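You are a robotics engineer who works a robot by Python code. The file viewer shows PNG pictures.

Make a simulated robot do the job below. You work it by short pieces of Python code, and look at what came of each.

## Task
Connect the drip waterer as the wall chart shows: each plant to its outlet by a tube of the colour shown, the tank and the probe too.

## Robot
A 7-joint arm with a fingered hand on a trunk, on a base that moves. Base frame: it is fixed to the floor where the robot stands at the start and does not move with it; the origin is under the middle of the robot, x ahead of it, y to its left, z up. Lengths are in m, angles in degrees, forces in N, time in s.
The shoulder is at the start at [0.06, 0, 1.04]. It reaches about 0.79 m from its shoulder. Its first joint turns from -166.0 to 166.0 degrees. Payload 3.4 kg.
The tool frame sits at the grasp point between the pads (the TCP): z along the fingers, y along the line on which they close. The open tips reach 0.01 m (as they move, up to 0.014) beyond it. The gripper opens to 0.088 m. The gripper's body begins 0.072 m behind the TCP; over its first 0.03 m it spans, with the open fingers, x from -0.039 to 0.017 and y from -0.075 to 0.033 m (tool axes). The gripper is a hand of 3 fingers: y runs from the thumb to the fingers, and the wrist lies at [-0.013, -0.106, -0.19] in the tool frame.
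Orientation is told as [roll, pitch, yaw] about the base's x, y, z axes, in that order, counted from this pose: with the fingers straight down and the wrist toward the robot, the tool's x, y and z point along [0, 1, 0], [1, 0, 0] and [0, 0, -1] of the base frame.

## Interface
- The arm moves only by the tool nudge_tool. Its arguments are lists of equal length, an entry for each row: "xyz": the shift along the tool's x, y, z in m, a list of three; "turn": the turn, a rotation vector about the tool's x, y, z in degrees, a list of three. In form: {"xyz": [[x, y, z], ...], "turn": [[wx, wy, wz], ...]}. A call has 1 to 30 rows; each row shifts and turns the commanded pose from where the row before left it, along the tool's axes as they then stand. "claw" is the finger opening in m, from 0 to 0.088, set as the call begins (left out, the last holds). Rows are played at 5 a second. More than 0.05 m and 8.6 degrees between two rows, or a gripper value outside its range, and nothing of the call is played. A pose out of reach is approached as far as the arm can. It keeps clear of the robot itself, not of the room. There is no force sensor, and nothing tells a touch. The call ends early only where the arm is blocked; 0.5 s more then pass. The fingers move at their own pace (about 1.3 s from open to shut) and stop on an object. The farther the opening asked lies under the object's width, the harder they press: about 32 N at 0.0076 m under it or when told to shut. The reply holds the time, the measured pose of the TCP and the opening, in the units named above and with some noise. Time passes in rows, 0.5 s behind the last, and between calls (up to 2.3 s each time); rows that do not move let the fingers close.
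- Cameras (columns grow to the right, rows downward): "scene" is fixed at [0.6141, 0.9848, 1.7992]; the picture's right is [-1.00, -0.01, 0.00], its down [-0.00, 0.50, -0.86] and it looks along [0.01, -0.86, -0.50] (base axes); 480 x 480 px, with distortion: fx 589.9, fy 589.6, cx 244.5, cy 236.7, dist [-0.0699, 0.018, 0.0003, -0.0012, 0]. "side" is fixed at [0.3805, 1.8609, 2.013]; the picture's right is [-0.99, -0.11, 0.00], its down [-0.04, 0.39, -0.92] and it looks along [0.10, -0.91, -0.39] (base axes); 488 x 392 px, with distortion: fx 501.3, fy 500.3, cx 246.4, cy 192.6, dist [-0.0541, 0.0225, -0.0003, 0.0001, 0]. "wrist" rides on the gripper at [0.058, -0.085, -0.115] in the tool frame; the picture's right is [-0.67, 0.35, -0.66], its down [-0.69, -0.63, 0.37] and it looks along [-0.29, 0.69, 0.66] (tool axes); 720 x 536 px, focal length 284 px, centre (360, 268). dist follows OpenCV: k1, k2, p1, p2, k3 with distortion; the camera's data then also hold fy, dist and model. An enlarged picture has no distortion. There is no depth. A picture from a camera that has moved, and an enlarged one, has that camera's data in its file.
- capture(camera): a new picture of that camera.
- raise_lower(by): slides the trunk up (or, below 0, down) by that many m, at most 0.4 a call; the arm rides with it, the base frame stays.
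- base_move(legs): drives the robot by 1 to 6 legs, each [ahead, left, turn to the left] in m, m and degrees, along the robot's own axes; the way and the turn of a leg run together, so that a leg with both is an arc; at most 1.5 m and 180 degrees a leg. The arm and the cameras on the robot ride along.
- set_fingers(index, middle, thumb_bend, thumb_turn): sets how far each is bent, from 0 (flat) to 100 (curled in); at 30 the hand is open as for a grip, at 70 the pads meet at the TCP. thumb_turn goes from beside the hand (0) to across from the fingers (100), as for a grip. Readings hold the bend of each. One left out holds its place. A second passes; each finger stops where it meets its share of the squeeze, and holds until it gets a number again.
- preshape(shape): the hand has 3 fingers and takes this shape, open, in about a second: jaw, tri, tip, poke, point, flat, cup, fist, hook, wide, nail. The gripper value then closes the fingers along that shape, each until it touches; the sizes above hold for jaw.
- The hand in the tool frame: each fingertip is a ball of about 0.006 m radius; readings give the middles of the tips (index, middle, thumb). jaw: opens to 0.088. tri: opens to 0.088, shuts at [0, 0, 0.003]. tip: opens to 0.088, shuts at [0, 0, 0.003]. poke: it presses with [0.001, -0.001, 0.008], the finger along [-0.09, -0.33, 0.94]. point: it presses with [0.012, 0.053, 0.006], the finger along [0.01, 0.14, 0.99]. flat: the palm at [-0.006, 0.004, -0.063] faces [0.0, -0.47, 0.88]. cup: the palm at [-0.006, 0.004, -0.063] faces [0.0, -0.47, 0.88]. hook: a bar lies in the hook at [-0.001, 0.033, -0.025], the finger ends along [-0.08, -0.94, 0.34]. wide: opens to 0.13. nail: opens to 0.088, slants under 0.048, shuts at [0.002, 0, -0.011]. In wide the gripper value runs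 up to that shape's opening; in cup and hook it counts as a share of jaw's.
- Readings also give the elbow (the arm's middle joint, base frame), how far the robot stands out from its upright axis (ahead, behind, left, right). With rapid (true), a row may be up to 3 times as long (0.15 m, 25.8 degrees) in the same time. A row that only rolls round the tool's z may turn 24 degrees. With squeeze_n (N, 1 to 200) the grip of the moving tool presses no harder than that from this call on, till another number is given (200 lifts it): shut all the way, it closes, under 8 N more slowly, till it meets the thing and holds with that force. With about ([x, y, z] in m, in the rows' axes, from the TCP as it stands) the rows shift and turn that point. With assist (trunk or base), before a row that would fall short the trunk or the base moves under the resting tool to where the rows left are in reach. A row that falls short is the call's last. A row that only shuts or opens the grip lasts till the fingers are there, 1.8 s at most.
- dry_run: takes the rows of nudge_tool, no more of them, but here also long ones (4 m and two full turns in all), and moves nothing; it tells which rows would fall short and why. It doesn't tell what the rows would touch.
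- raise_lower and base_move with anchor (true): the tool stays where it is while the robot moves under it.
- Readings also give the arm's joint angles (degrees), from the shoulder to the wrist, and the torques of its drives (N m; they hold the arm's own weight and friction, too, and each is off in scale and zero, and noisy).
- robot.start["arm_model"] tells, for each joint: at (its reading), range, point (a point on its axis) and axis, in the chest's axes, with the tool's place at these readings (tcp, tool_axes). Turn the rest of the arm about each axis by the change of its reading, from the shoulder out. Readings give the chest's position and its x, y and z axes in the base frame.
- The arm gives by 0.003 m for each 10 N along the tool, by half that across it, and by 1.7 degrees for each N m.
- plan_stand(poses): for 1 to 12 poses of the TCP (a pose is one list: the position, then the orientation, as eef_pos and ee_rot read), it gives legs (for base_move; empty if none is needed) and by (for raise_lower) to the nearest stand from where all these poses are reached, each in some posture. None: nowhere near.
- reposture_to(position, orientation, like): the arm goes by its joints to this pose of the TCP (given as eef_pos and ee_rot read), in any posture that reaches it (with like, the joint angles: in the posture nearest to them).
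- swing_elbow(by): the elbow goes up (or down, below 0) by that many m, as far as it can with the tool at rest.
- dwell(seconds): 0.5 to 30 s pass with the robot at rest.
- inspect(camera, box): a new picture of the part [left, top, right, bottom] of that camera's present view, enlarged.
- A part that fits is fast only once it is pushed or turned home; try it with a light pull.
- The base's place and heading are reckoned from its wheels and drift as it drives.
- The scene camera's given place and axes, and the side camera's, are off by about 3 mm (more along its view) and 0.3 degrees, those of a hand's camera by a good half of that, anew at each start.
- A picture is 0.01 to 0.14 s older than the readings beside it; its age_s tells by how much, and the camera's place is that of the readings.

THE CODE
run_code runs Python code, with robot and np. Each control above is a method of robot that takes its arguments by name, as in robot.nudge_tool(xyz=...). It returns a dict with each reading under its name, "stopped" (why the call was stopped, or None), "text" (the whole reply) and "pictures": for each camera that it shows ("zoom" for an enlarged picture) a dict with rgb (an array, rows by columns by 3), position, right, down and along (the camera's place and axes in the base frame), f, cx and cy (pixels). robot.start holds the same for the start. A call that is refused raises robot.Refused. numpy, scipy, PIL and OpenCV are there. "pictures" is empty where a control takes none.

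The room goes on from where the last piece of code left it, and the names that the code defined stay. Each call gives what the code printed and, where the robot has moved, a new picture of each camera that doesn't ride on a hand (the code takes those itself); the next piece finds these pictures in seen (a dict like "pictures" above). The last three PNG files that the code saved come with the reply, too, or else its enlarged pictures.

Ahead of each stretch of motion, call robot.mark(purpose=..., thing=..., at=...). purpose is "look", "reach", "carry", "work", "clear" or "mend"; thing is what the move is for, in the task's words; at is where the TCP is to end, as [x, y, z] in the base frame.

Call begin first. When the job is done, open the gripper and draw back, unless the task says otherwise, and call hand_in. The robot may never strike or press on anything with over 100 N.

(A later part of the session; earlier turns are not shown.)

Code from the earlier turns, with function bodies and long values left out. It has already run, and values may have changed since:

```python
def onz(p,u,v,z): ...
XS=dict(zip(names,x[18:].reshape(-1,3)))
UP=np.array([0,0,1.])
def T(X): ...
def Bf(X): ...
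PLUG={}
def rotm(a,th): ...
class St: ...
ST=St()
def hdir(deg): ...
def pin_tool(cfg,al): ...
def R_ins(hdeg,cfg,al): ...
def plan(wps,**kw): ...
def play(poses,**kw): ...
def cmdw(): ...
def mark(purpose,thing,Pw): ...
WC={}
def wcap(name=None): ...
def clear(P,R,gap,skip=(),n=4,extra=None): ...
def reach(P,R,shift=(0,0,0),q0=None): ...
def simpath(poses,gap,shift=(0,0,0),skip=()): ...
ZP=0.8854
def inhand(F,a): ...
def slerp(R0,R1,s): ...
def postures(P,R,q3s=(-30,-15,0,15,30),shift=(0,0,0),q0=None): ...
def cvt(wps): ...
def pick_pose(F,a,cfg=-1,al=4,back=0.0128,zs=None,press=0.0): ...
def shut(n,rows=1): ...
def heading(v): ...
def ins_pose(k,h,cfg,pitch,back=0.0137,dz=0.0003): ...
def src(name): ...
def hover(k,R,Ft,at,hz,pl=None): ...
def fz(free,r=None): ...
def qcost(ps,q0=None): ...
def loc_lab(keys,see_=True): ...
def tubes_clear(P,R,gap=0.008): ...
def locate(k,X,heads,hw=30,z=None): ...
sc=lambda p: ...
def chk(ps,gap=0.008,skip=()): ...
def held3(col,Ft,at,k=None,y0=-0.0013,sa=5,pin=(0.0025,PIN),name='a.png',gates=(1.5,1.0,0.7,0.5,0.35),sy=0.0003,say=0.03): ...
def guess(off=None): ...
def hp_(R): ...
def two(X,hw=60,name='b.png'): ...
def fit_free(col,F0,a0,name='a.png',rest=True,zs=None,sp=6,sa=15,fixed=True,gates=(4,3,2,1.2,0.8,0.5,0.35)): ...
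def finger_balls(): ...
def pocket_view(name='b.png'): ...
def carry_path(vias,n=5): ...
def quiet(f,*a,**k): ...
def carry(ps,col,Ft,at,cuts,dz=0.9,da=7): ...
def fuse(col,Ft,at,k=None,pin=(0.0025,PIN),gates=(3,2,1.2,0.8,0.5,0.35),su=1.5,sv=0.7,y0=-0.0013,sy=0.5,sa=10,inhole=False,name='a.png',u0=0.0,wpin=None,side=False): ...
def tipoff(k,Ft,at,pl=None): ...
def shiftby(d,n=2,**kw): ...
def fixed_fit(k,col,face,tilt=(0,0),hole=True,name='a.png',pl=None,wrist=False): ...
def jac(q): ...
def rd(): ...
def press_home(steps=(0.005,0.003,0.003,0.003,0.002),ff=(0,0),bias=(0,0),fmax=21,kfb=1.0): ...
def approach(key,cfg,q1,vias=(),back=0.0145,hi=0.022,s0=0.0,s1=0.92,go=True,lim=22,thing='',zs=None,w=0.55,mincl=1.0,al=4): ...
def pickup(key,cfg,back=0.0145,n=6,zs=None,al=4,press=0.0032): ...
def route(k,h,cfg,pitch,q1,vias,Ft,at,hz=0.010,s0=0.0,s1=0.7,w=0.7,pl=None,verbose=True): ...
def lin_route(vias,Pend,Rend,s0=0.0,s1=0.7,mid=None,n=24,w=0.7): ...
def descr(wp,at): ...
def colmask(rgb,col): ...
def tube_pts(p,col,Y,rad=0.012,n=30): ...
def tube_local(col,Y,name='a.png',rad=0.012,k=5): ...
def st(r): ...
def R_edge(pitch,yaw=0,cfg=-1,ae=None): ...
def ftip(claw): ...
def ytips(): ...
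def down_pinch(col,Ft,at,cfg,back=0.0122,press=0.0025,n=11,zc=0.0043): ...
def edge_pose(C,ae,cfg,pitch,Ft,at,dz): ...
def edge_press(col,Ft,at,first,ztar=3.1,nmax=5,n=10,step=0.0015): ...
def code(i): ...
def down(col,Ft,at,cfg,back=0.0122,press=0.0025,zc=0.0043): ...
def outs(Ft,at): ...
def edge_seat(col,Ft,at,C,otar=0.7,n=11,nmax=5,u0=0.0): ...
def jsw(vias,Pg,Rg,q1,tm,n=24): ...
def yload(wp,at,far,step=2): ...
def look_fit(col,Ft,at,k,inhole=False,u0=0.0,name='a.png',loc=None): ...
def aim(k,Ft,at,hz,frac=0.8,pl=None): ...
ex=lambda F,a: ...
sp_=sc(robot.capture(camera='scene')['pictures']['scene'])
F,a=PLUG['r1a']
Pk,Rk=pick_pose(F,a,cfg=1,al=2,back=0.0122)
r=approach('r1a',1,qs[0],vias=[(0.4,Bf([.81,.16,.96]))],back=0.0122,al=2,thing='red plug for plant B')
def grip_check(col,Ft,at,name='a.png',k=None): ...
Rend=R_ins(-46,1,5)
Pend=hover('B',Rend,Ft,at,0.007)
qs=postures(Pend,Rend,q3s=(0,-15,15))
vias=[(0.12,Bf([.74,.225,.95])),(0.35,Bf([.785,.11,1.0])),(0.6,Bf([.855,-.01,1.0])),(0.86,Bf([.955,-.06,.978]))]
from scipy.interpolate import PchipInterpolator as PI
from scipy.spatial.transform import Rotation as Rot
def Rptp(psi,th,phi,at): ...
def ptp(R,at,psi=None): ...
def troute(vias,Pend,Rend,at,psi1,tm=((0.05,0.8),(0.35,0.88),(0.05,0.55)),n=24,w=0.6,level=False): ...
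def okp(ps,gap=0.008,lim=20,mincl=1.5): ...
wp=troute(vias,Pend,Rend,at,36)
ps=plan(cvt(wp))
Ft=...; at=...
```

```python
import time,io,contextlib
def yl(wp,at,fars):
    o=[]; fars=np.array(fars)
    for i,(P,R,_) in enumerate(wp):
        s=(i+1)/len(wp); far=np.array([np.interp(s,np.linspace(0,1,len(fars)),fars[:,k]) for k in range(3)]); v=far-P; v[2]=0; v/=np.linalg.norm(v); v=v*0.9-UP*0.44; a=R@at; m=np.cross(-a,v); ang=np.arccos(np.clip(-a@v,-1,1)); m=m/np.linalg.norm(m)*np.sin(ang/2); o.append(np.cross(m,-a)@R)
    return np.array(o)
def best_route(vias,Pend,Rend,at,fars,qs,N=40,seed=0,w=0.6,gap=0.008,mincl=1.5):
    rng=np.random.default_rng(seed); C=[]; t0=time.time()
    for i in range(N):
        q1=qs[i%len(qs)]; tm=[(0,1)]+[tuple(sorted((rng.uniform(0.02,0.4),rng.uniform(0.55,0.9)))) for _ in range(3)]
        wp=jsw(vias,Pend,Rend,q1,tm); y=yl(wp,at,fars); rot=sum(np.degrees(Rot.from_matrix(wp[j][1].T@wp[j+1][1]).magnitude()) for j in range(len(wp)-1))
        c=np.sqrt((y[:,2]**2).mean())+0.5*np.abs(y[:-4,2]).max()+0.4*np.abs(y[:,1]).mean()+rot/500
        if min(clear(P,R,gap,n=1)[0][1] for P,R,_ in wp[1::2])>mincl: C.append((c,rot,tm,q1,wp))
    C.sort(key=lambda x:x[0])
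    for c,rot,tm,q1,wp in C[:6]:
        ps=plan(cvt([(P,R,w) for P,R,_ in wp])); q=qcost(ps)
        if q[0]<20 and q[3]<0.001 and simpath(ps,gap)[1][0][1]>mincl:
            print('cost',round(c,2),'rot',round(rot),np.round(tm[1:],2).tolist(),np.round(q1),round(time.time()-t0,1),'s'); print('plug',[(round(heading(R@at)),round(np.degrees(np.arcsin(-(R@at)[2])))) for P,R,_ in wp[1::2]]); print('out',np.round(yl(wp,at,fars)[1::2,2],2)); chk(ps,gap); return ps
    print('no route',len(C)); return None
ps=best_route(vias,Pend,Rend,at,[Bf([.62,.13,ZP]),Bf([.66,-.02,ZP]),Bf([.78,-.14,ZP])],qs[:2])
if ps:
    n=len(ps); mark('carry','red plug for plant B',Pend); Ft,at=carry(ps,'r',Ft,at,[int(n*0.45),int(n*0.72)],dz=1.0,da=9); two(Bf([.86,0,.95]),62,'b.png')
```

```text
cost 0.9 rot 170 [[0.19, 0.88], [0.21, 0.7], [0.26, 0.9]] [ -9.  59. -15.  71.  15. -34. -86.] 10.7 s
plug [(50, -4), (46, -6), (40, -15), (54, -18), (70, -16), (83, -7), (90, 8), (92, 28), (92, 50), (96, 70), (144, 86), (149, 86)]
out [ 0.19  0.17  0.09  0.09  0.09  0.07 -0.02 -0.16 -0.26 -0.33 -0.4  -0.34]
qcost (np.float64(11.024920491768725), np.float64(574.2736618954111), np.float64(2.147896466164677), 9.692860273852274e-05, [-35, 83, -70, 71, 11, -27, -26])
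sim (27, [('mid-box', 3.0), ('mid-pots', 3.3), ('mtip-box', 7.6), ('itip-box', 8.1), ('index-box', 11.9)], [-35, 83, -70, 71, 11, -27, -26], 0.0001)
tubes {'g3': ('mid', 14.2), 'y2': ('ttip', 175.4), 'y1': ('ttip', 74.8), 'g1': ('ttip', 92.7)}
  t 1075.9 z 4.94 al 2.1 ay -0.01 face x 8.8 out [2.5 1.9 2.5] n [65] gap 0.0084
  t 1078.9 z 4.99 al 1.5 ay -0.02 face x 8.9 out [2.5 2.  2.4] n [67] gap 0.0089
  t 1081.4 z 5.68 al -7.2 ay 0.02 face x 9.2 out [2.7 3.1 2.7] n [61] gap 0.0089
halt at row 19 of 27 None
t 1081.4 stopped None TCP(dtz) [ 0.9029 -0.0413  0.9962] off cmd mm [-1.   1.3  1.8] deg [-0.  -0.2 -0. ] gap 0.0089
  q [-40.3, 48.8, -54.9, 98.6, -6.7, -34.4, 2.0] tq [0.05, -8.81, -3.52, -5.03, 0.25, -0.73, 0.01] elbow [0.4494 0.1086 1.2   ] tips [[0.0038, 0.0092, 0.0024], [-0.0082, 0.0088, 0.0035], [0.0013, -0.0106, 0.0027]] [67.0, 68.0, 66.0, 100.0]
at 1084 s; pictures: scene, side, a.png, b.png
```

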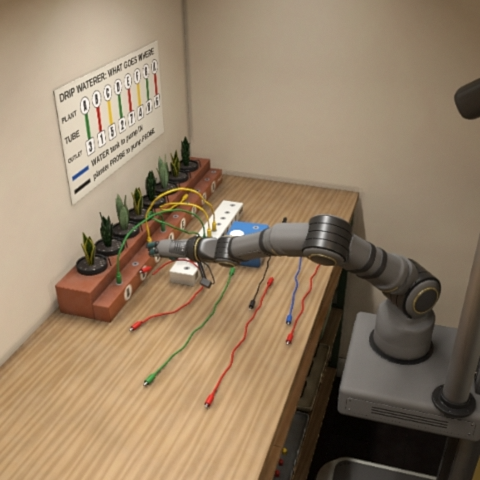

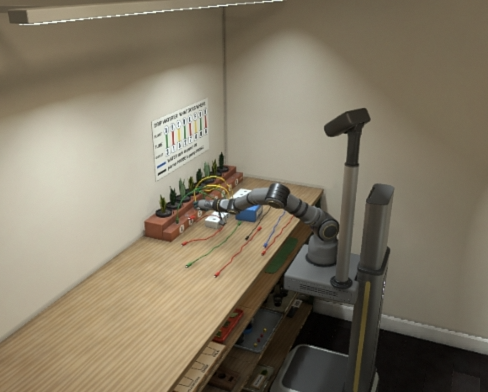

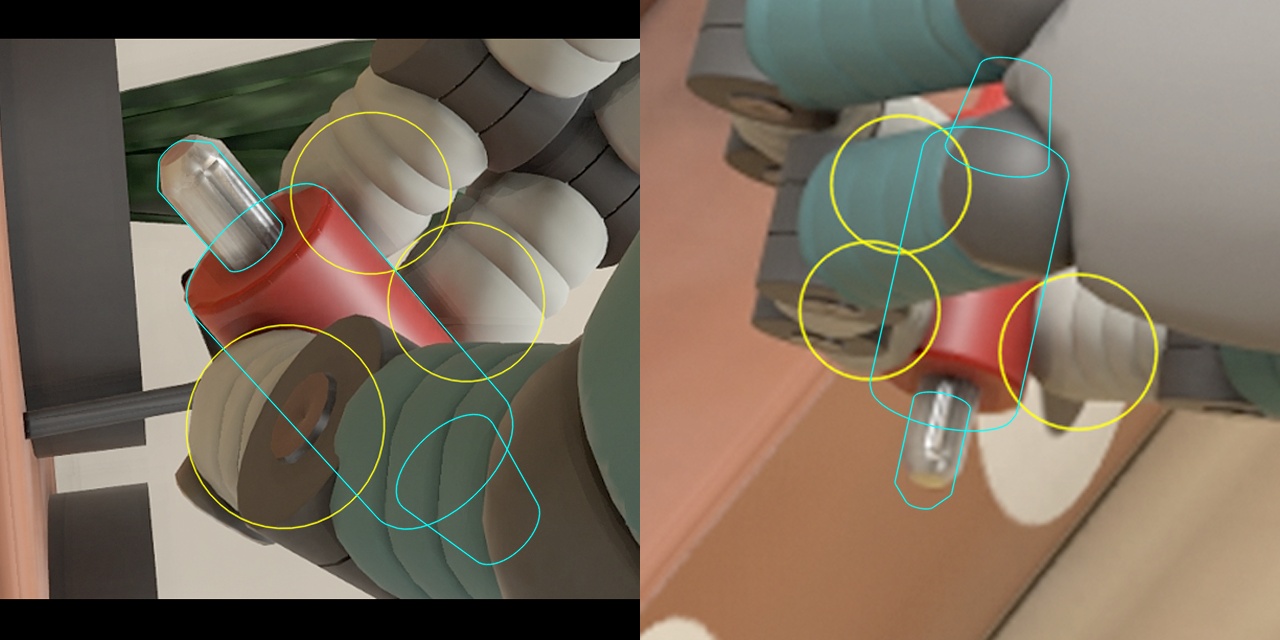

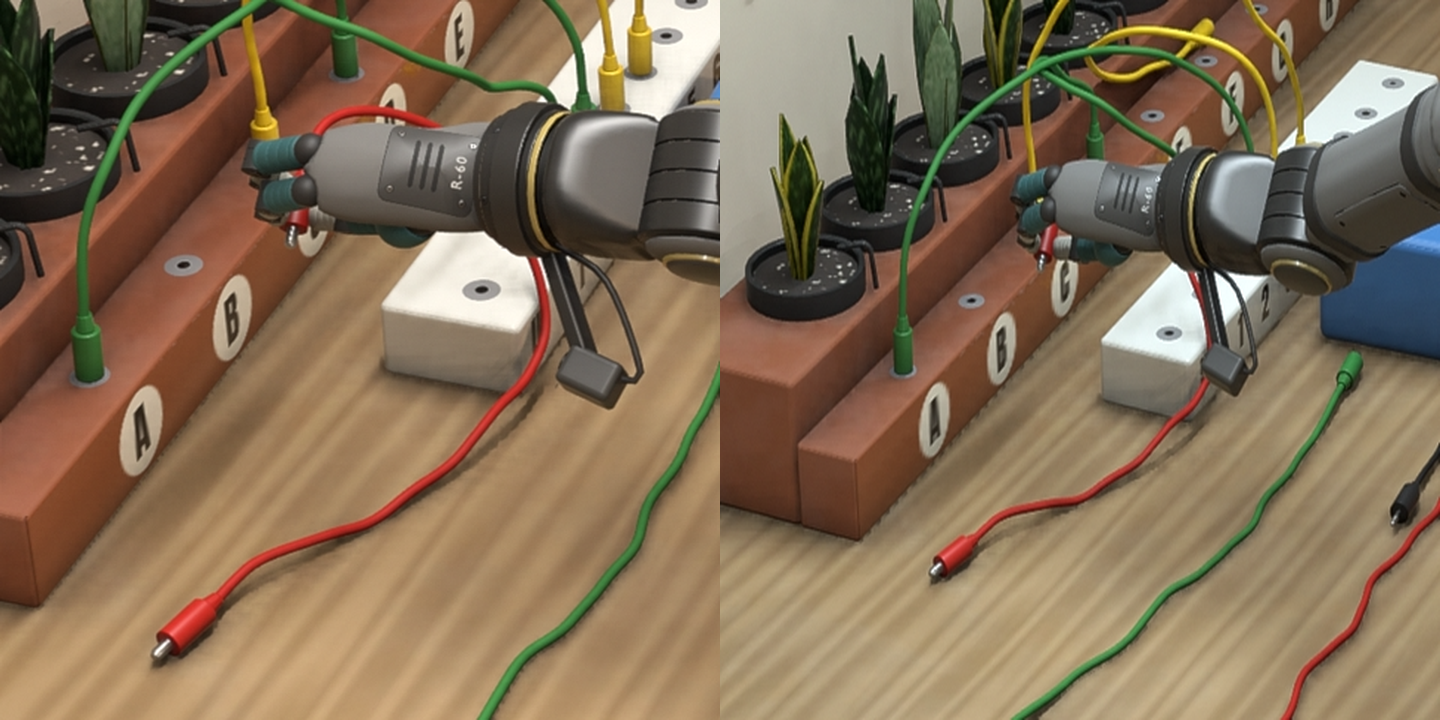

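```python
quiet(guess); F2,a2=fuse('r',Ft,at,y0=ytips(),sv=1.5,name='c.png'); quiet(guess); Pw,Rw=WC['tool']; print(hp_(Rw))
F3,a3=fit_free('r',Pw+Rw@F2,Rw@a2,rest=False,gates=(2,1.2,0.8,0.5,0.35)); print([np.round(x,4) for x in inhand(F3,a3)])
two(Pw+Bf([-.03,-.04,0]),36,'b.png'); wcap('a.png')
```

```text
in hand F [ 0.0106 -0.0011  0.0047] a [ 0.995  -0.0632 -0.077 ] alpha -4.4 behind [ 7.3 19.3  8.5] outward [2.8 2.6 2.7] give [-2.2 -3.4 -2.9] sd [1.12 1.59 1.09 3.44 8.08] [30, 0]
  cost 2.5 shift [0. 0.] Mt [-1.3 -0.4  5.6] tool-cmd [-1.   2.5 -1. ]
[-33, 34, 30, -57]
[ 0.9042 -0.0325  0.9831] head 129.9 slope 38.7 [22, 15] 5.0 [0.99 1.46 1.72 6.32 4.24]
[array([ 0.0124, -0.0008,  0.0033]), array([ 0.8775, -0.3997, -0.265 ])]
at 1086 s; pictures: c.png, b.png, a.png
```

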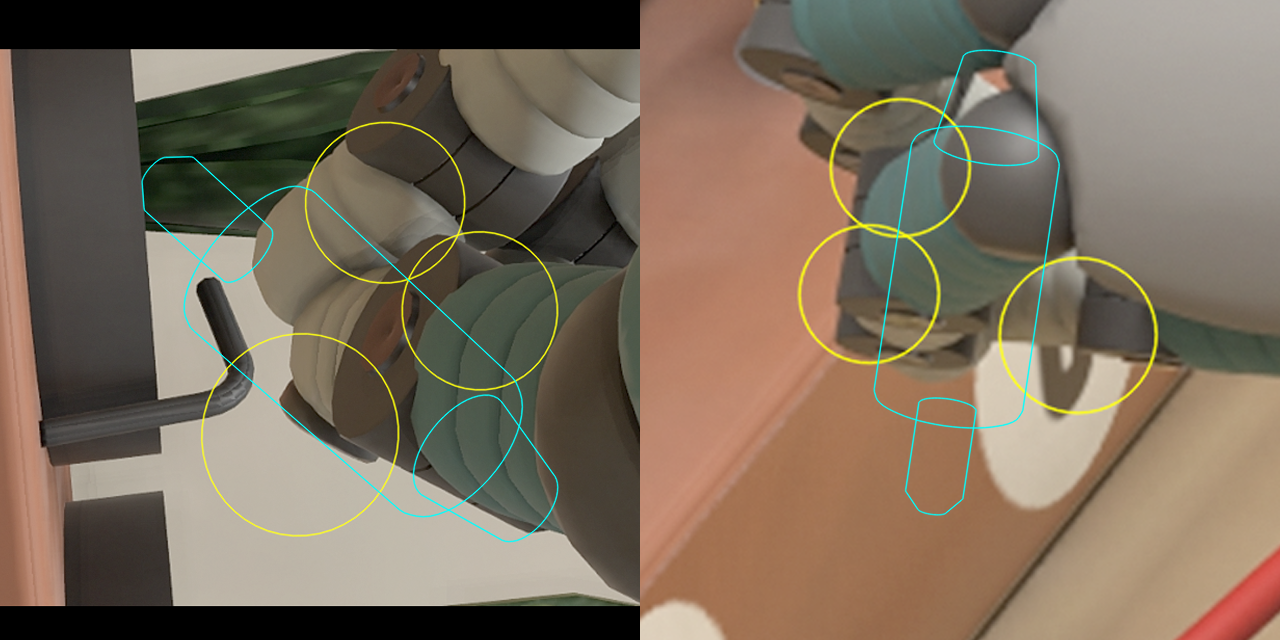

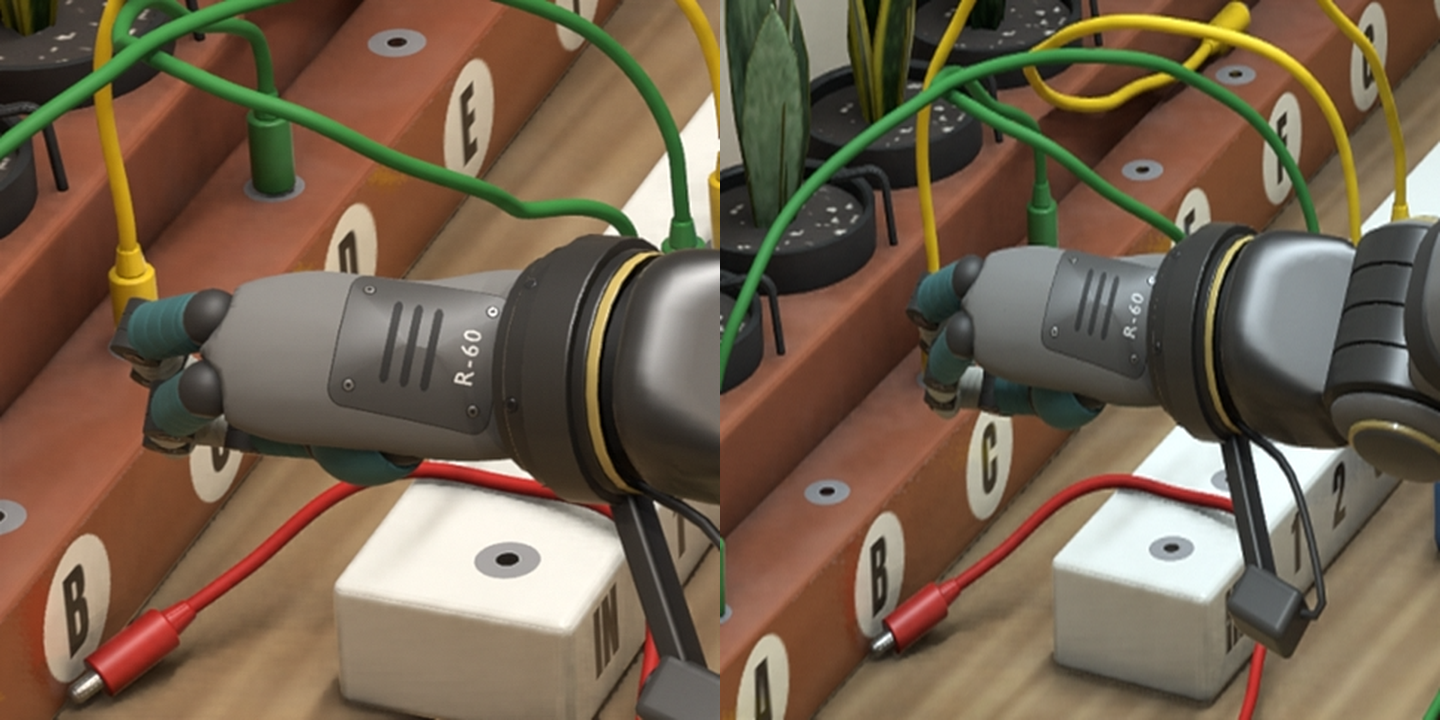

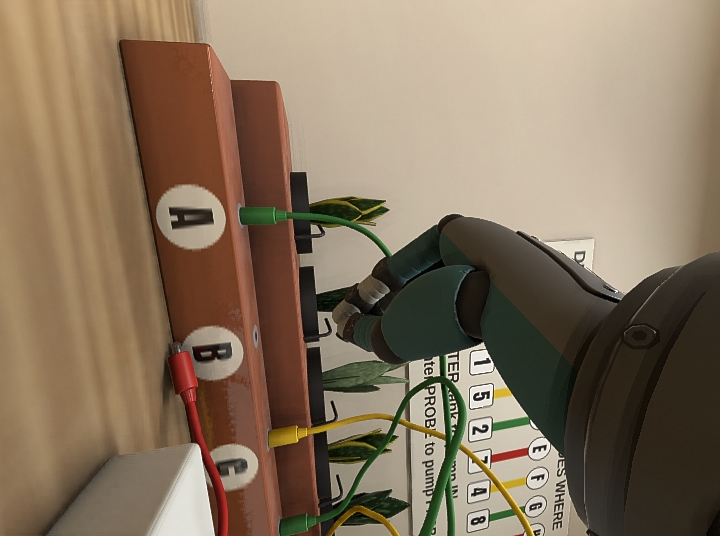

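```python
sp_=sc(robot.capture(camera='scene')['pictures']['scene']); i1=locate('r1b',onz(sp_,137,326,ZP),[55,70,85],hw=12)
F,a=PLUG['r1b']; Pk,Rk=pick_pose(F,a,cfg=1,al=2,back=0.012); qs=postures(Pk+UP*0.022,Rk,q3s=(-30,0),q0=ST.last['joint angles']); print([np.round(q) for q in qs[:3]],reach(Pk,Rk)[0])
quiet(guess); q1=[q for q in qs if abs(q[4])<90][0]
r=approach('r1b',1,q1,vias=[(0.35,Bf([.87,.03,.99]))],back=0.012,al=2,thing='red tube for plant B',s0=0.05)
def pinch(col,Ft,at,cfg,back=0.012,press=0.0028,n=12):
    down(col,Ft,at,cfg,back=back,press=press); quiet(shut,7); quiet(shut,10); Pc,Rc=cmdw(); quiet(play,plan([(Pc+UP*0.006,Rc,2)])); quiet(play,plan([(Pc+UP*0.018,Rc,2)]),claw=0.0,squeeze_n=n)
    return grip_check(col,np.array([cfg*back-0.002,-0.0007,0.005]),pin_tool(cfg,0))
if r and WC['ne'][0]>60:
    Ft,at=inhand(*PLUG['r1b']); Ft,at,z,al_=pinch('r',Ft,at,1,back=0.0125)
    def Rlev(psi): return Rptp(psi,0,0,at)
    wp=[(Bf([.83,.25,.925]),Rlev(100),4),(Bf([.73,.325,.935]),Rlev(118),4),(Bf([.635,.335,.935]),Rlev(130),4),(Bf([.68,.245,.935]),Rlev(165),4),(Bf([.78,.16,.925]),Rlev(195),4),(Bf([.815,.14,.905]),Rlev(205),3)]
    ps=plan(cvt(wp)); print(okp(ps),len(ps))
```

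```text
r1b [0.887  0.1355 0.8854] yaw 54.9 pitch -0.0 [148] 6.2
[array([-33.,  59., -30.,  52.,  -4.,  50.,  59.]), array([-19.,  56.,   0.,  52., -35.,  53.,  71.]), array([ -19.,   56.,    0.,   52.,  145.,  -53., -109.])] 0.542
qcost (np.float64(6.542185556435548), np.float64(275.06805544219503), np.float64(1.6201962606664273), 8.930741663839686e-05, [-39, 63, -46, 51, 15, 51, 51])
sim (18, [('mtip-table', 24.3), ('mid-table', 29.7), ('index-ledge', 43.6), ('mid-ledge', 45.8), ('itip-ledge', 55.8)], [-39, 63, -46, 51, 15, 51, 51], 0.0001)
tubes {'g3': ('mid', 45.1), 'y2': ('ttip', 203.0), 'y1': ('mtip', 118.5), 'g1': ('mtip', 123.7)}
t 1090.3 stopped None TCP(dtz) [0.8835 0.1278 0.9148] off cmd mm [1.3 3.  1.7] deg [ 0.4 -0.3 -0.3] gap 0.0208
  q [-38.1, 63.6, -46.4, 50.1, 15.1, 51.3, 51.0] tq [0.16, -11.96, -2.3, -5.04, -0.21, -0.46, 0.06] elbow [0.4771 0.125  1.1379] tips [[0.0053, 0.0176, 0.0037], [-0.0091, 0.0181, 0.0031], [-0.0003, -0.0175, 0.0025]] [60.0, 59.0, 60.0, 100.0]
[0.8844 0.1366 0.8876] head 60.9 slope -5.1 [84, 130] 14.7 [0.11 0.16 0.14 0.67 0.46]
[ 8.5 -2.5 24.9] [ 0.993 -0.11  -0.047]
down [0.8814 0.126  0.8892] [0.3 1.7 0.2] None
  t 1096.0 z 3.73 al 0.2 ay -0.03 face x 10.1 out [-0.1  0.8  0.7] n [91] gap 0.0063
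qcost (np.float64(24.881552754797845), np.float64(698.9351698334), np.float64(17.41262999408816), 0.02220578439744076, [-3, 79, 15, 12, 20, 98, -105])
sim (26, [('mtip-table', 17.4), ('mid-table', 22.3), ('mid-ledge', 48.1), ('index-ledge', 48.8), ('palm-table', 87.0)], [-3, 79, 16, 12, 20, 98, -105], 0.0222)
tubes {'g3': ('wrist', 85.8), 'y2': ('wrist', 257.4), 'y1': ('wrist', 165.2), 'g1': ('wrist', 184.7)}
False 26
at 1096 s; pictures: scene, side, a.png
```

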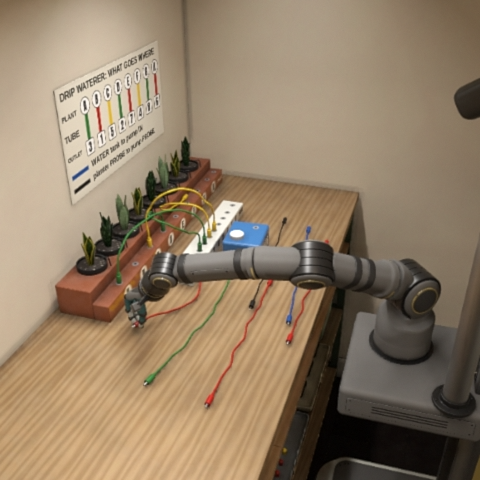

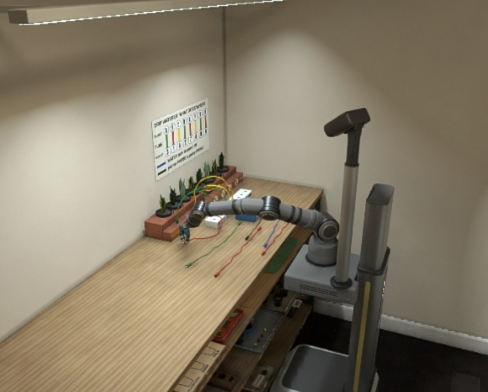

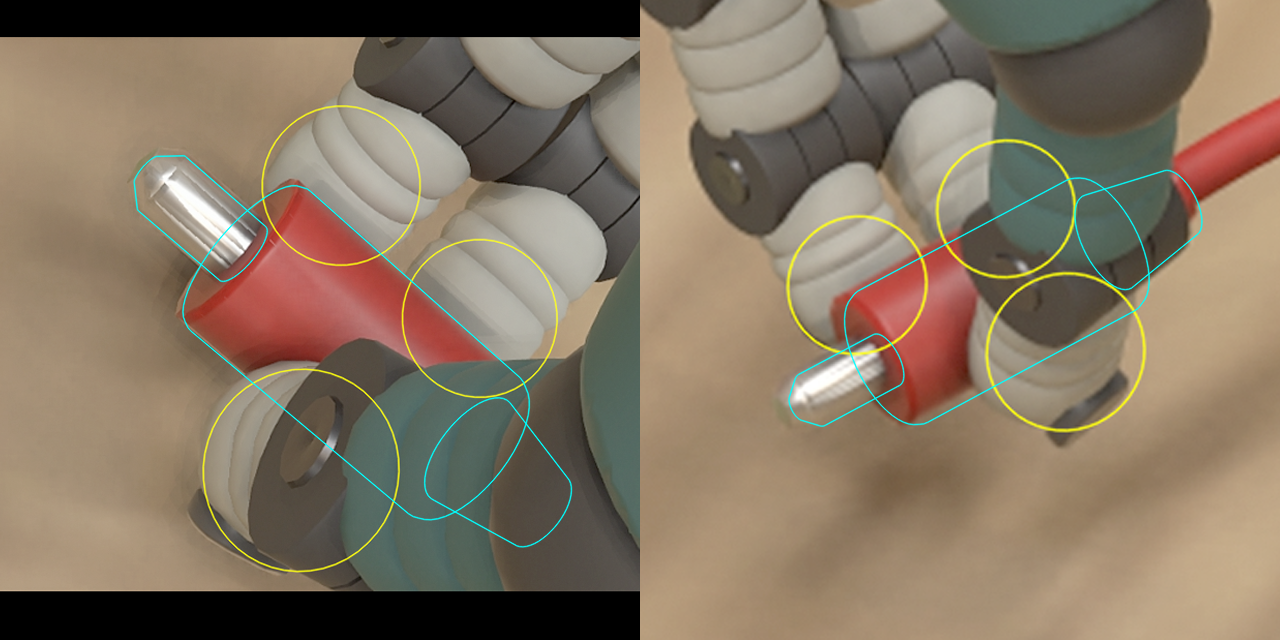

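```python
def kroute(keys,Pend,Rend,at,psi1,n=24,w=0.6,level=False):
    """keys: (s, P, plug heading, slope, roll)"""
    P0,R0=WC['tool']; u0=ptp(R0,at); u1=ptp(Rend,at,None if level else psi1); u1[0]+=360*round((psi1-u1[0])/360)
    if keys: u0[0]+=360*round((keys[0][2]-u0[0])/360)
    E0=R0@Rptp(*u0,at).T; E1=Rend@Rptp(*u1,at).T; print('psi,theta,phi',np.round(u0),np.round(u1))
    S=[0]+[k[0] for k in keys]+[1]; pf=PI(S,np.array([P0]+[k[1] for k in keys]+[Pend])); uf=PI(S,np.array([u0]+[k[2:] for k in keys]+[u1]))
    return [(pf(s),slerp(E0,E1,s)@Rptp(*uf(s),at),w) for s in np.linspace(0,1,n+1)[1:]]
Rend=R_ins(-52,1,5); Pend=hover('B',Rend,Ft,at,0.007); print(clear(Pend-UP*0.011,Rend,0.008,n=3))
keys=[(0.15,Bf([.875,.11,.95]),55,0,-15),(0.42,Bf([.87,.03,.995]),45,8,-66),(0.65,Bf([.905,-.035,.99]),36,45,-80),(0.88,Bf([.965,-.068,.972]),33,86,-92)]
wp=kroute(keys,Pend,Rend,at,33); ps=plan(cvt(wp))
if okp(ps):
    n=len(ps); mark('carry','red plug for plant B',Pend); Ft,at=carry(ps,'r',Ft,at,[int(n*0.62)],dz=1.2,da=12)
    if not WC['rest']: Ft,at,e=look_fit('r',Ft,at,'B')
    two(Bf([.88,-.04,.95]),52,'b.png')
```

```text
[('mid-box', -1.3), ('mid-pots', -0.3), ('cam-table', 3.1)]
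psi,theta,phi [63. -2.  0.] [ 33.  90. -95.]
qcost (np.float64(7.98561235471594), np.float64(458.86462481268757), np.float64(0.9812960992700801), 0.0010830729385049723, [-33, 118, -120, 67, -26, -19, 69])
sim (24, [('mid-pots', -1.1), ('mid-box', 0.0), ('index-box', 3.6), ('index-pots', 4.6), ('arm-table', 6.8)], [-33, 118, -120, 67, -26, -19, 68], 0.0005)
tubes {'g3': ('mid', 14.6), 'y2': ('ttip', 173.2), 'y1': ('ttip', 74.4), 'g1': ('ttip', 91.3)}
at 1096 s; pictures: none, as the robot has not moved
```

```python
def elbow_up(by=0.2):
    r=robot.swing_elbow(by=by); ST.last=r; print('q',r['joint angles'],r['stopped']); quiet(guess); return r
elbow_up()
Rend=R_ins(-46,1,5); Pend=hover('B',Rend,Ft,at,0.007); res=[]
for p1,p2,p3 in ((55,45,36),(65,60,45),(72,70,50),(78,78,55),(82,85,65)):
    keys=[(0.15,Bf([.875,.11,.95]),p1,0,-15),(0.42,Bf([.87,.03,.995]),p2,5,-64),(0.65,Bf([.905,-.035,.99]),p3,45,-82+(p3-40)*0.3),(0.88,Bf([.965,-.068,.972]),40,86,-92)]
    wp=quiet(kroute,keys,Pend,Rend,at,40); ps=plan(cvt(wp)); q=qcost(ps); s_=simpath(ps,0.008); print(p2,len(ps),np.round(q[:4],3),q[4],s_[1][:2]); res.append((q,s_,ps))
good=[x for x in res if x[0][0]<20 and x[0][3]<0.001 and x[1][1][0][1]>1.5 and abs(x[0][4][2])<85 and abs(x[0][4][4])<158]
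if good:
    ps=good[0][2]; n=len(ps); mark('carry','red plug for plant B',Pend); Ft,at=carry(ps,'r',Ft,at,[int(n*0.62)],dz=1.2,da=12)
    if not WC['rest']: Ft,at,e=look_fit('r',Ft,at,'B')
    two(Bf([.88,-.04,.95]),52,'b.png')
```

```text
q [-29.3, 56.2, -23.2, 55.2, -9.4, 44.6, 55.0] None
45 24 [ 37.542 677.74    3.784   0.081] [-34, 116, -114, 70, -4, -24, 42] [('mid-pots', 1.0), ('mid-box', 1.6)]
60 24 [ 31.044 719.785   1.982   0.101] [-35, 113, -109, 70, -3, -24, 35] [('mid-pots', 1.0), ('mid-box', 1.6)]
70 24 [ 17.301 713.717   2.123   0.064] [-37, 103, -96, 70, 2, -24, 15] [('mid-pots', 1.0), ('mid-box', 1.6)]
78 24 [ 17.266 679.808   1.383   0.003] [-37, 104, -97, 70, 2, -24, 15] [('mid-pots', 1.0), ('mid-box', 1.6)]
85 25 [ 14.722 632.394   0.953   0.   ] [-37, 102, -95, 70, 3, -24, 12] [('mid-pots', 1.0), ('mid-box', 1.6)]
at 1097 s; pictures: scene, side, 5166_zoom.png, 5167_zoom.png
```

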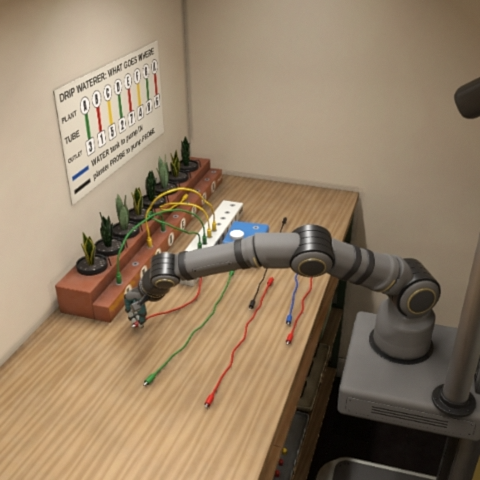

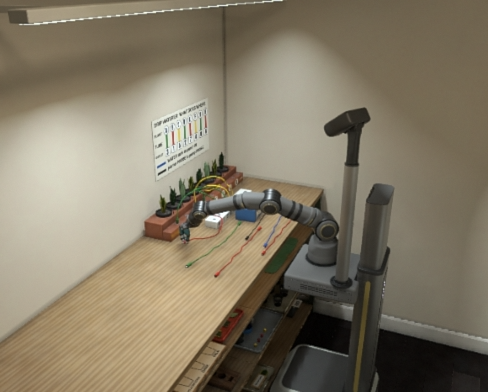

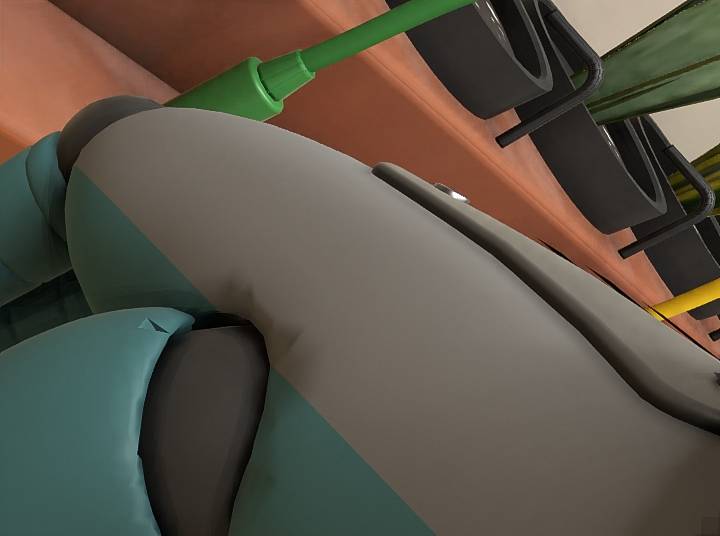

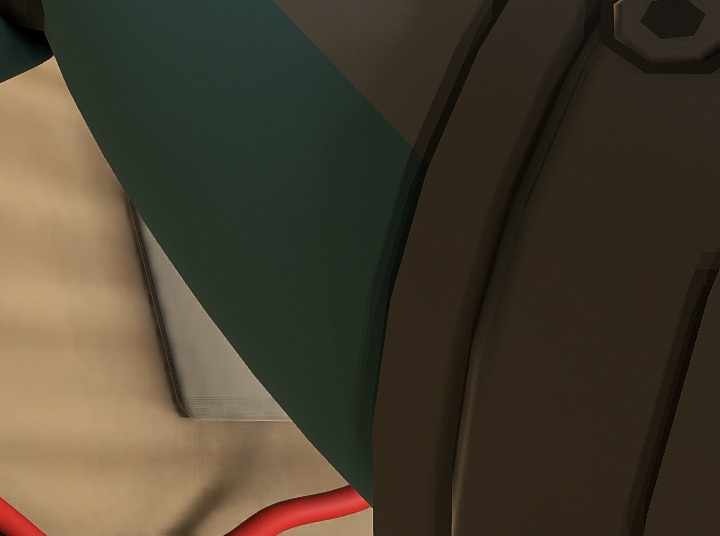

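```python
Rend=R_ins(-42,1,5); Pend=hover('B',Rend,Ft,at,0.007); print(clear(Pend-UP*0.011,Rend,0.008,n=4)); res=[]
for p1,p2,p3 in ((78,78,55),(82,85,62),(88,92,68)):
    keys=[(0.15,Bf([.875,.11,.95]),p1,0,-15),(0.42,Bf([.87,.03,.995]),p2,5,-64),(0.65,Bf([.905,-.035,.99]),p3,45,-84+(p3-40)*0.2),(0.88,Bf([.965,-.068,.972]),42,86,-94)]
    wp=quiet(kroute,keys,Pend,Rend,at,40); ps=plan(cvt(wp)); q=qcost(ps); s_=simpath(ps,0.008); print(p2,len(ps),np.round(q[:4],3),q[4],s_[1]); res.append((q,s_,ps))
good=[x for x in res if x[0][0]<20 and x[0][3]<0.001 and x[1][1][0][1]>1.5 and abs(x[0][4][2])<100 and abs(x[0][4][4])<158]
if good:
    ps=good[0][2]; n=len(ps); mark('carry','red plug for plant B',Pend); Ft,at=carry(ps,'r',Ft,at,[int(n*0.62)],dz=1.2,da=12)
    if not WC['rest']: Ft,at,e=look_fit('r',Ft,at,'B')
    two(Bf([.88,-.04,.95]),52,'b.png')
```

```text
[('mid-box', 2.4), ('cam-table', 3.1), ('mid-pots', 3.4), ('index-ledge', 3.7)]
78 25 [ 16.139 686.08    3.416   0.001] [-36, 106, -99, 72, 4, -30, 16] [('mid-pots', 2.6), ('mid-box', 2.9), ('arm-table', 3.7), ('mtip-box', 6.2), ('cam-pump', 6.4)]
85 25 [ 15.631 636.72    0.337   0.   ] [-36, 103, -96, 72, 5, -30, 12] [('mid-pots', 2.6), ('mid-box', 2.9), ('mtip-box', 6.2), ('cam-pump', 6.4), ('cam-table', 8.7)]
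92 26 [ 14.317 592.898   5.359   0.   ] [-35, 86, -74, 72, 6, -32, -17] [('mid-pots', 2.6), ('mid-box', 2.9), ('mtip-box', 6.2), ('cam-pump', 6.4), ('itip-box', 9.5)]
  t 1097.1 z 3.66 al 1.8 ay -0.01 face x 8.0 out [-0.   0.5  0.7] n [82] gap 0.0063
  t 1100.7 z 4.69 al 4.7 ay -0.0 face x 10.6 out [1.3 1.2 1.3] n [73] gap 0.0065
  t 1103.3 z 4.58 al 6.4 ay 0.01 face x 10.1 out [1.4 0.8 1.3] n [85] gap 0.0065
t 1103.3 stopped None TCP(dtz) [ 0.9848 -0.0712  0.958 ] off cmd mm [1.6 2.  0.1] deg [ 0.2 -0.2 -0.1] gap 0.0065
  q [-36.6, 97.0, -88.5, 71.1, 4.7, -30.3, 2.6] tq [0.48, -11.72, -4.67, 0.41, 0.21, -0.06, 0.08] elbow [0.4999 0.1239 1.0114] tips [[0.0057, 0.0093, 0.0039], [-0.0085, 0.0075, 0.0029], [0.0007, -0.0113, 0.0035]] [67.0, 68.0, 66.0, 100.0]
  tip [ 3.96 -1.11  6.8 ] tilt [ 4.7 -0.7] Mt [-1.5 -1.6  3.8] al 9.1 [88, 64] 10.2 t-c [-0.1  2.7 -0.8] gap 0.0065
at 1104 s; pictures: scene, side, a.png, b.png
```

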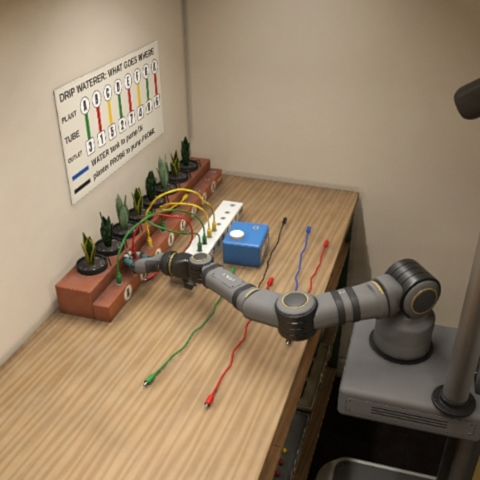

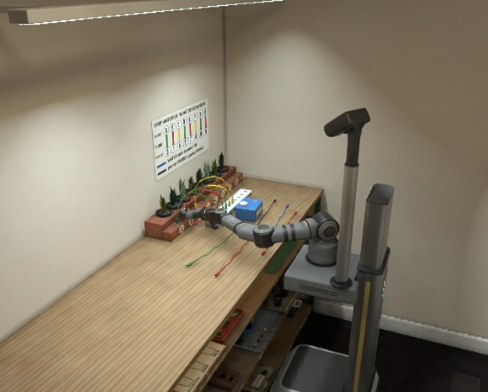

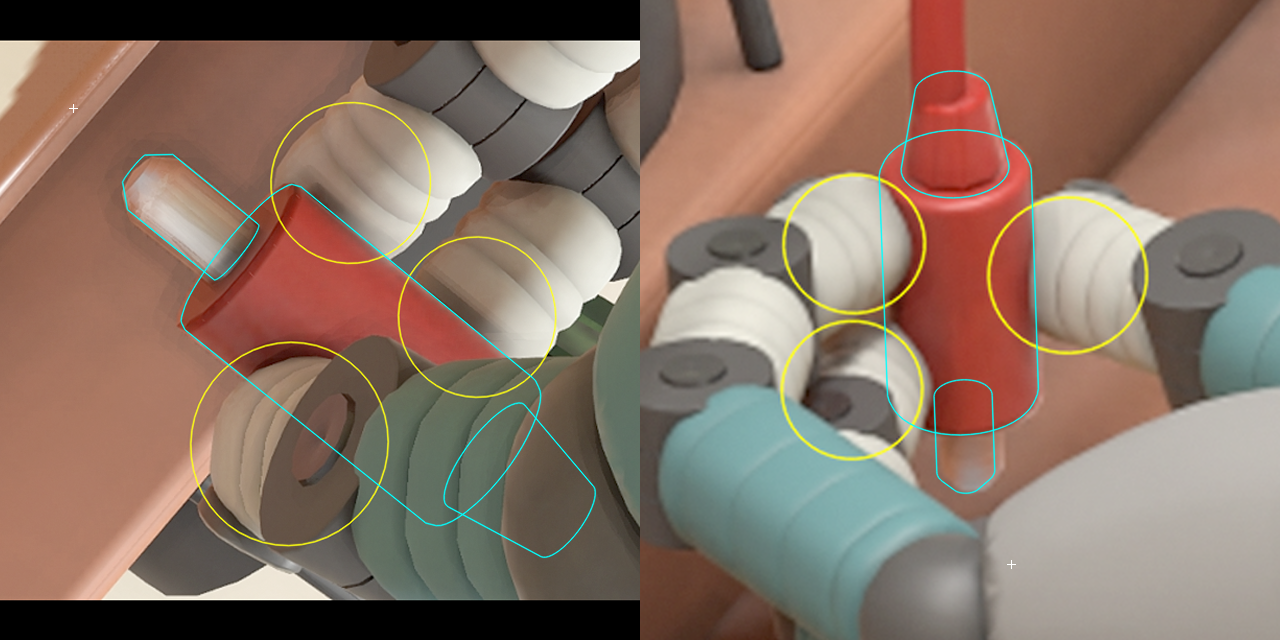

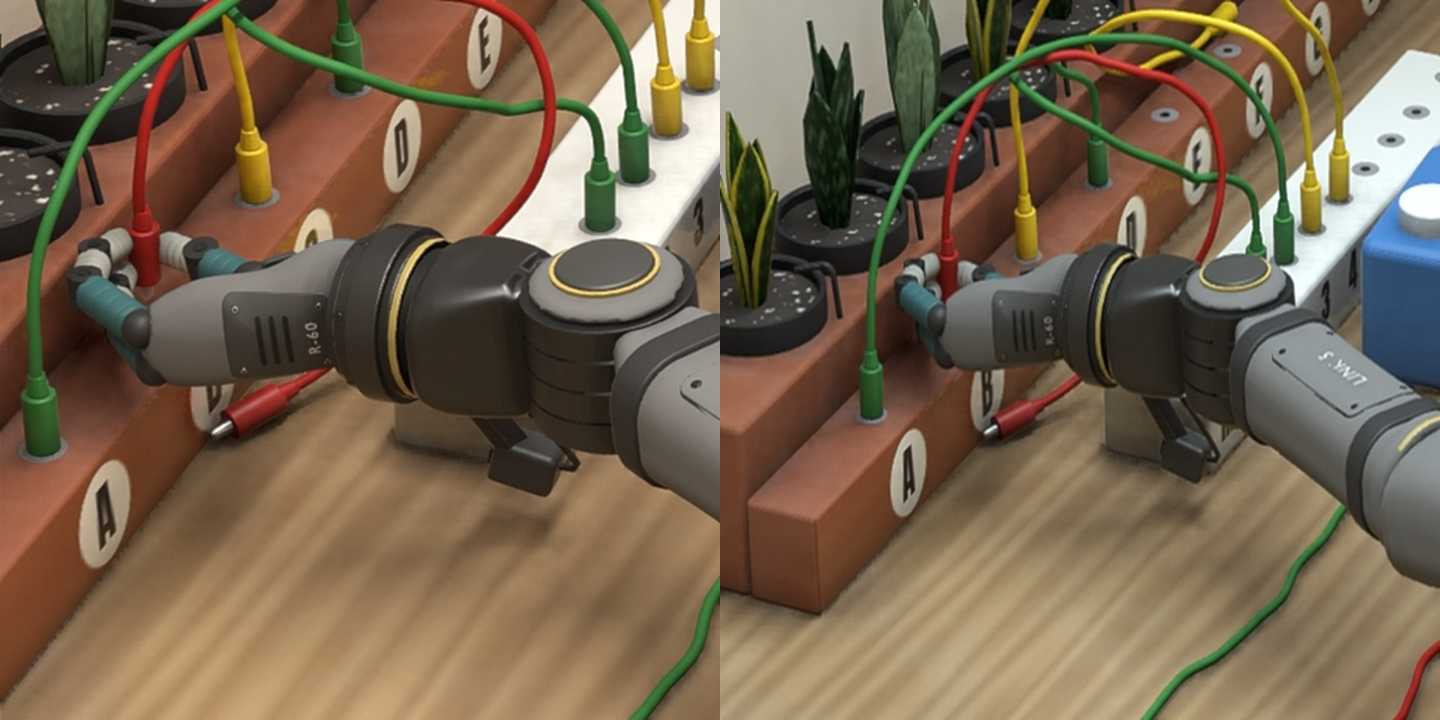

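```python
print(src('loc_lab')[:1200])
P2,R2=aim('B',Ft,at,0.003,0.6); print(clear(P2+(WC['tool'][0]-cmdw()[0])-UP*0.007,R2,0.008,n=3)); mark('work','red plug into plant B',P2-UP*0.012)
r=quiet(play,plan([(P2,R2,3)])); free=np.array(r['joint torques']); print(rd(),np.round((rd()-T(cmdw()[0]))*1000,1))
Ft,at,e=look_fit('r',Ft,at,'B'); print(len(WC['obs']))
try:
    loc_lab('BC'); print('t-c',np.round(T(WC['tool'][0]-cmdw()[0])*1000,1)); F2,a2,e2=look_fit('r',Ft,at,'B',loc=lambda:None,name='c.png')
except Exception as ex: print('lab',ex)
wcap('b.png')
```

```text
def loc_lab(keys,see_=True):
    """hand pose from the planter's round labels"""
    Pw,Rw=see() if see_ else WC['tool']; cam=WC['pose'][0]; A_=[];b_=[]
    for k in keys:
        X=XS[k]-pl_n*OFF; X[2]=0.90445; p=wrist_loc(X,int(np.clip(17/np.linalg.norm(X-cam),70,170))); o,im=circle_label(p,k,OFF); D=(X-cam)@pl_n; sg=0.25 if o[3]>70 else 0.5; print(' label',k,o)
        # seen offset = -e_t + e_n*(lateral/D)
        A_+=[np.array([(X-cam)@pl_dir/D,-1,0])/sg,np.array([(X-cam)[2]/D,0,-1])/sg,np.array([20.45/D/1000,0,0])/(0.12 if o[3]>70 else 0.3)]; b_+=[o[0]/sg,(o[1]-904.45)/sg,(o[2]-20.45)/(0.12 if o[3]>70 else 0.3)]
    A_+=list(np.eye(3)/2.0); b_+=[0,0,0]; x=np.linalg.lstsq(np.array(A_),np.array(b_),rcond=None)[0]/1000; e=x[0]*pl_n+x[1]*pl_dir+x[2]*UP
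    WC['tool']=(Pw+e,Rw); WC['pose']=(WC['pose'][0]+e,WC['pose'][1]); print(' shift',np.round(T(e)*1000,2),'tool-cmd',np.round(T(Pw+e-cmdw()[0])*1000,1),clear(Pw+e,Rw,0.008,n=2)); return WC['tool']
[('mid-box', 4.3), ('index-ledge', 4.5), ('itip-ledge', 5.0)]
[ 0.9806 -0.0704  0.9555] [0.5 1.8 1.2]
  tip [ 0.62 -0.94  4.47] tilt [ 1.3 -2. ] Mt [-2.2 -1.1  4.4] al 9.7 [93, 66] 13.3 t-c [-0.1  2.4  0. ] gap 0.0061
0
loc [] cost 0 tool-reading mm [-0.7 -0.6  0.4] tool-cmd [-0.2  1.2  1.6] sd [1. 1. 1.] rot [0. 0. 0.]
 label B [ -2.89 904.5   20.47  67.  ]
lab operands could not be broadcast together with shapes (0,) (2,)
at 1105 s; pictures: scene, side, a.png, b.png
```

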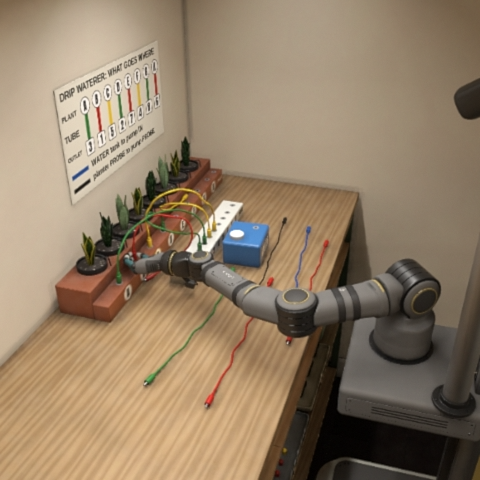

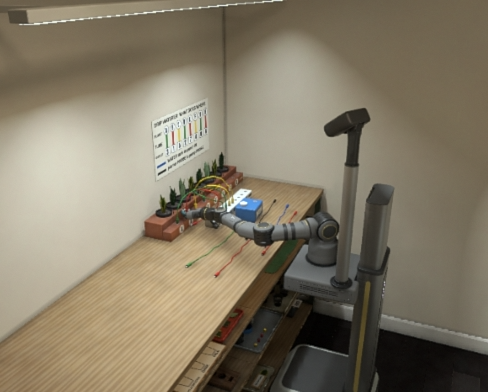

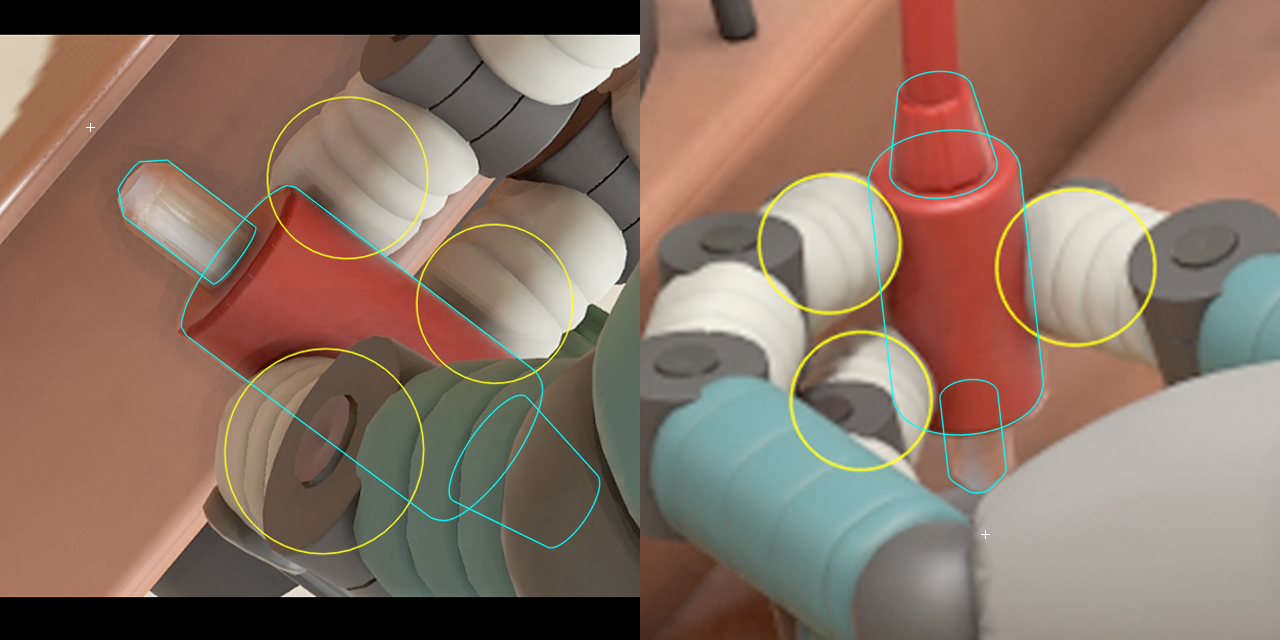

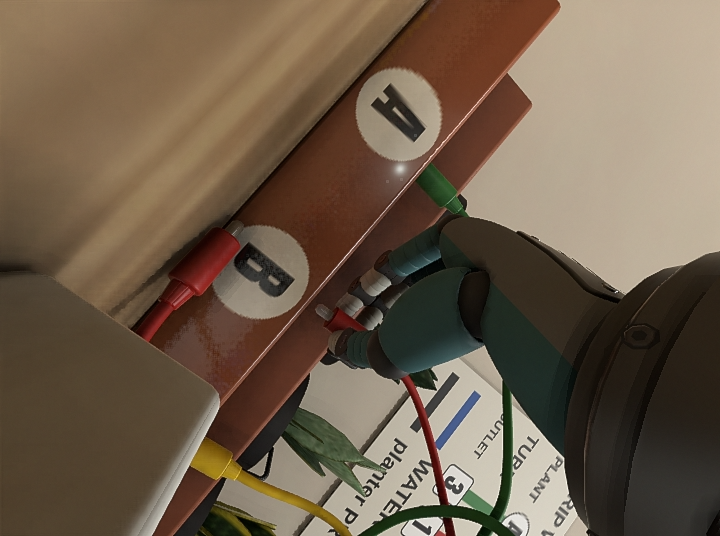

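```python
def enter(col,Ft,at,k,loc,depth=0.006,n=15,lim=0.0035,u0=0.0):
    global free
    Ft,at,e=look_fit(col,Ft,at,k,loc=loc,u0=u0)
    if np.linalg.norm(e[:2])>lim or WC['ne'][0]<40: print('NOT ENTERED'); return Ft,at
    if np.linalg.norm(e[:2])>0.0013:
        r=shiftby(-e+UP*0.0025,2); free=np.array(r['joint torques']); Ft,at,e=look_fit(col,Ft,at,k,loc=loc,u0=u0)
    Pc,Rc=cmdw(); r=quiet(play,plan([(Pc-e+UP*0.0008,Rc,1.5),(Pc-e-UP*0.002,Rc,1.5)])); print('  mouth',rd(),fz(free))
    z0=rd()[2]; r=shiftby(-UP*depth,2.5,claw=0.0,squeeze_n=n); print('  in',rd(),round((rd()[2]-z0)*1000,1),fz(free),np.array(r['fingertips'])[:,0]*1000)
    Ft,at,e=look_fit(col,Ft,at,k,loc=loc,u0=u0); return Ft,at
loc_lab('AB')
Ft,at=enter('r',Ft,at,'B',lambda:loc_lab('AB'),depth=0.005); two(XS['B']+UP*0.012,10,'b.png')
```

```text
loc [] cost 0 tool-reading mm [-0.7 -0.6  0.4] tool-cmd [-0.2  1.2  1.6] sd [1. 1. 1.] rot [0. 0. 0.]
 label A [ -3.54 906.25  21.84  24.  ]
 label B [ -2.88 904.49  20.46  67.  ]
 shift [ 0.7   3.26 -0.93] tool-cmd [0.5 4.4 0.7] [('mid-box', 3.8), ('mid-pots', 4.7)]
  tip [0.13 0.08 5.04] tilt [ 1.5 -2.1] Mt [-2.4 -0.8  4.8] al 9.8 [91, 66] 8.2 t-c [-1.2  3.5  0.5] gap 0.0061
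  mouth [ 0.9807 -0.0705  0.9485] [-1.7  1.6  0.6]
  in [ 0.9796 -0.0701  0.9453] -3.2 [-3.6  1.3  5.1] [  3.6 -10.   -1.4]
  tip [-0.46  0.21 -3.79] tilt [ 4.2 -3. ] Mt [-3.1 -1.1  4.3] al 12.3 [56, 60] 6.2 t-c [-2.1  3.9  2.9] gap 0.0069
at 1107 s; pictures: scene, side, a.png, b.png
```

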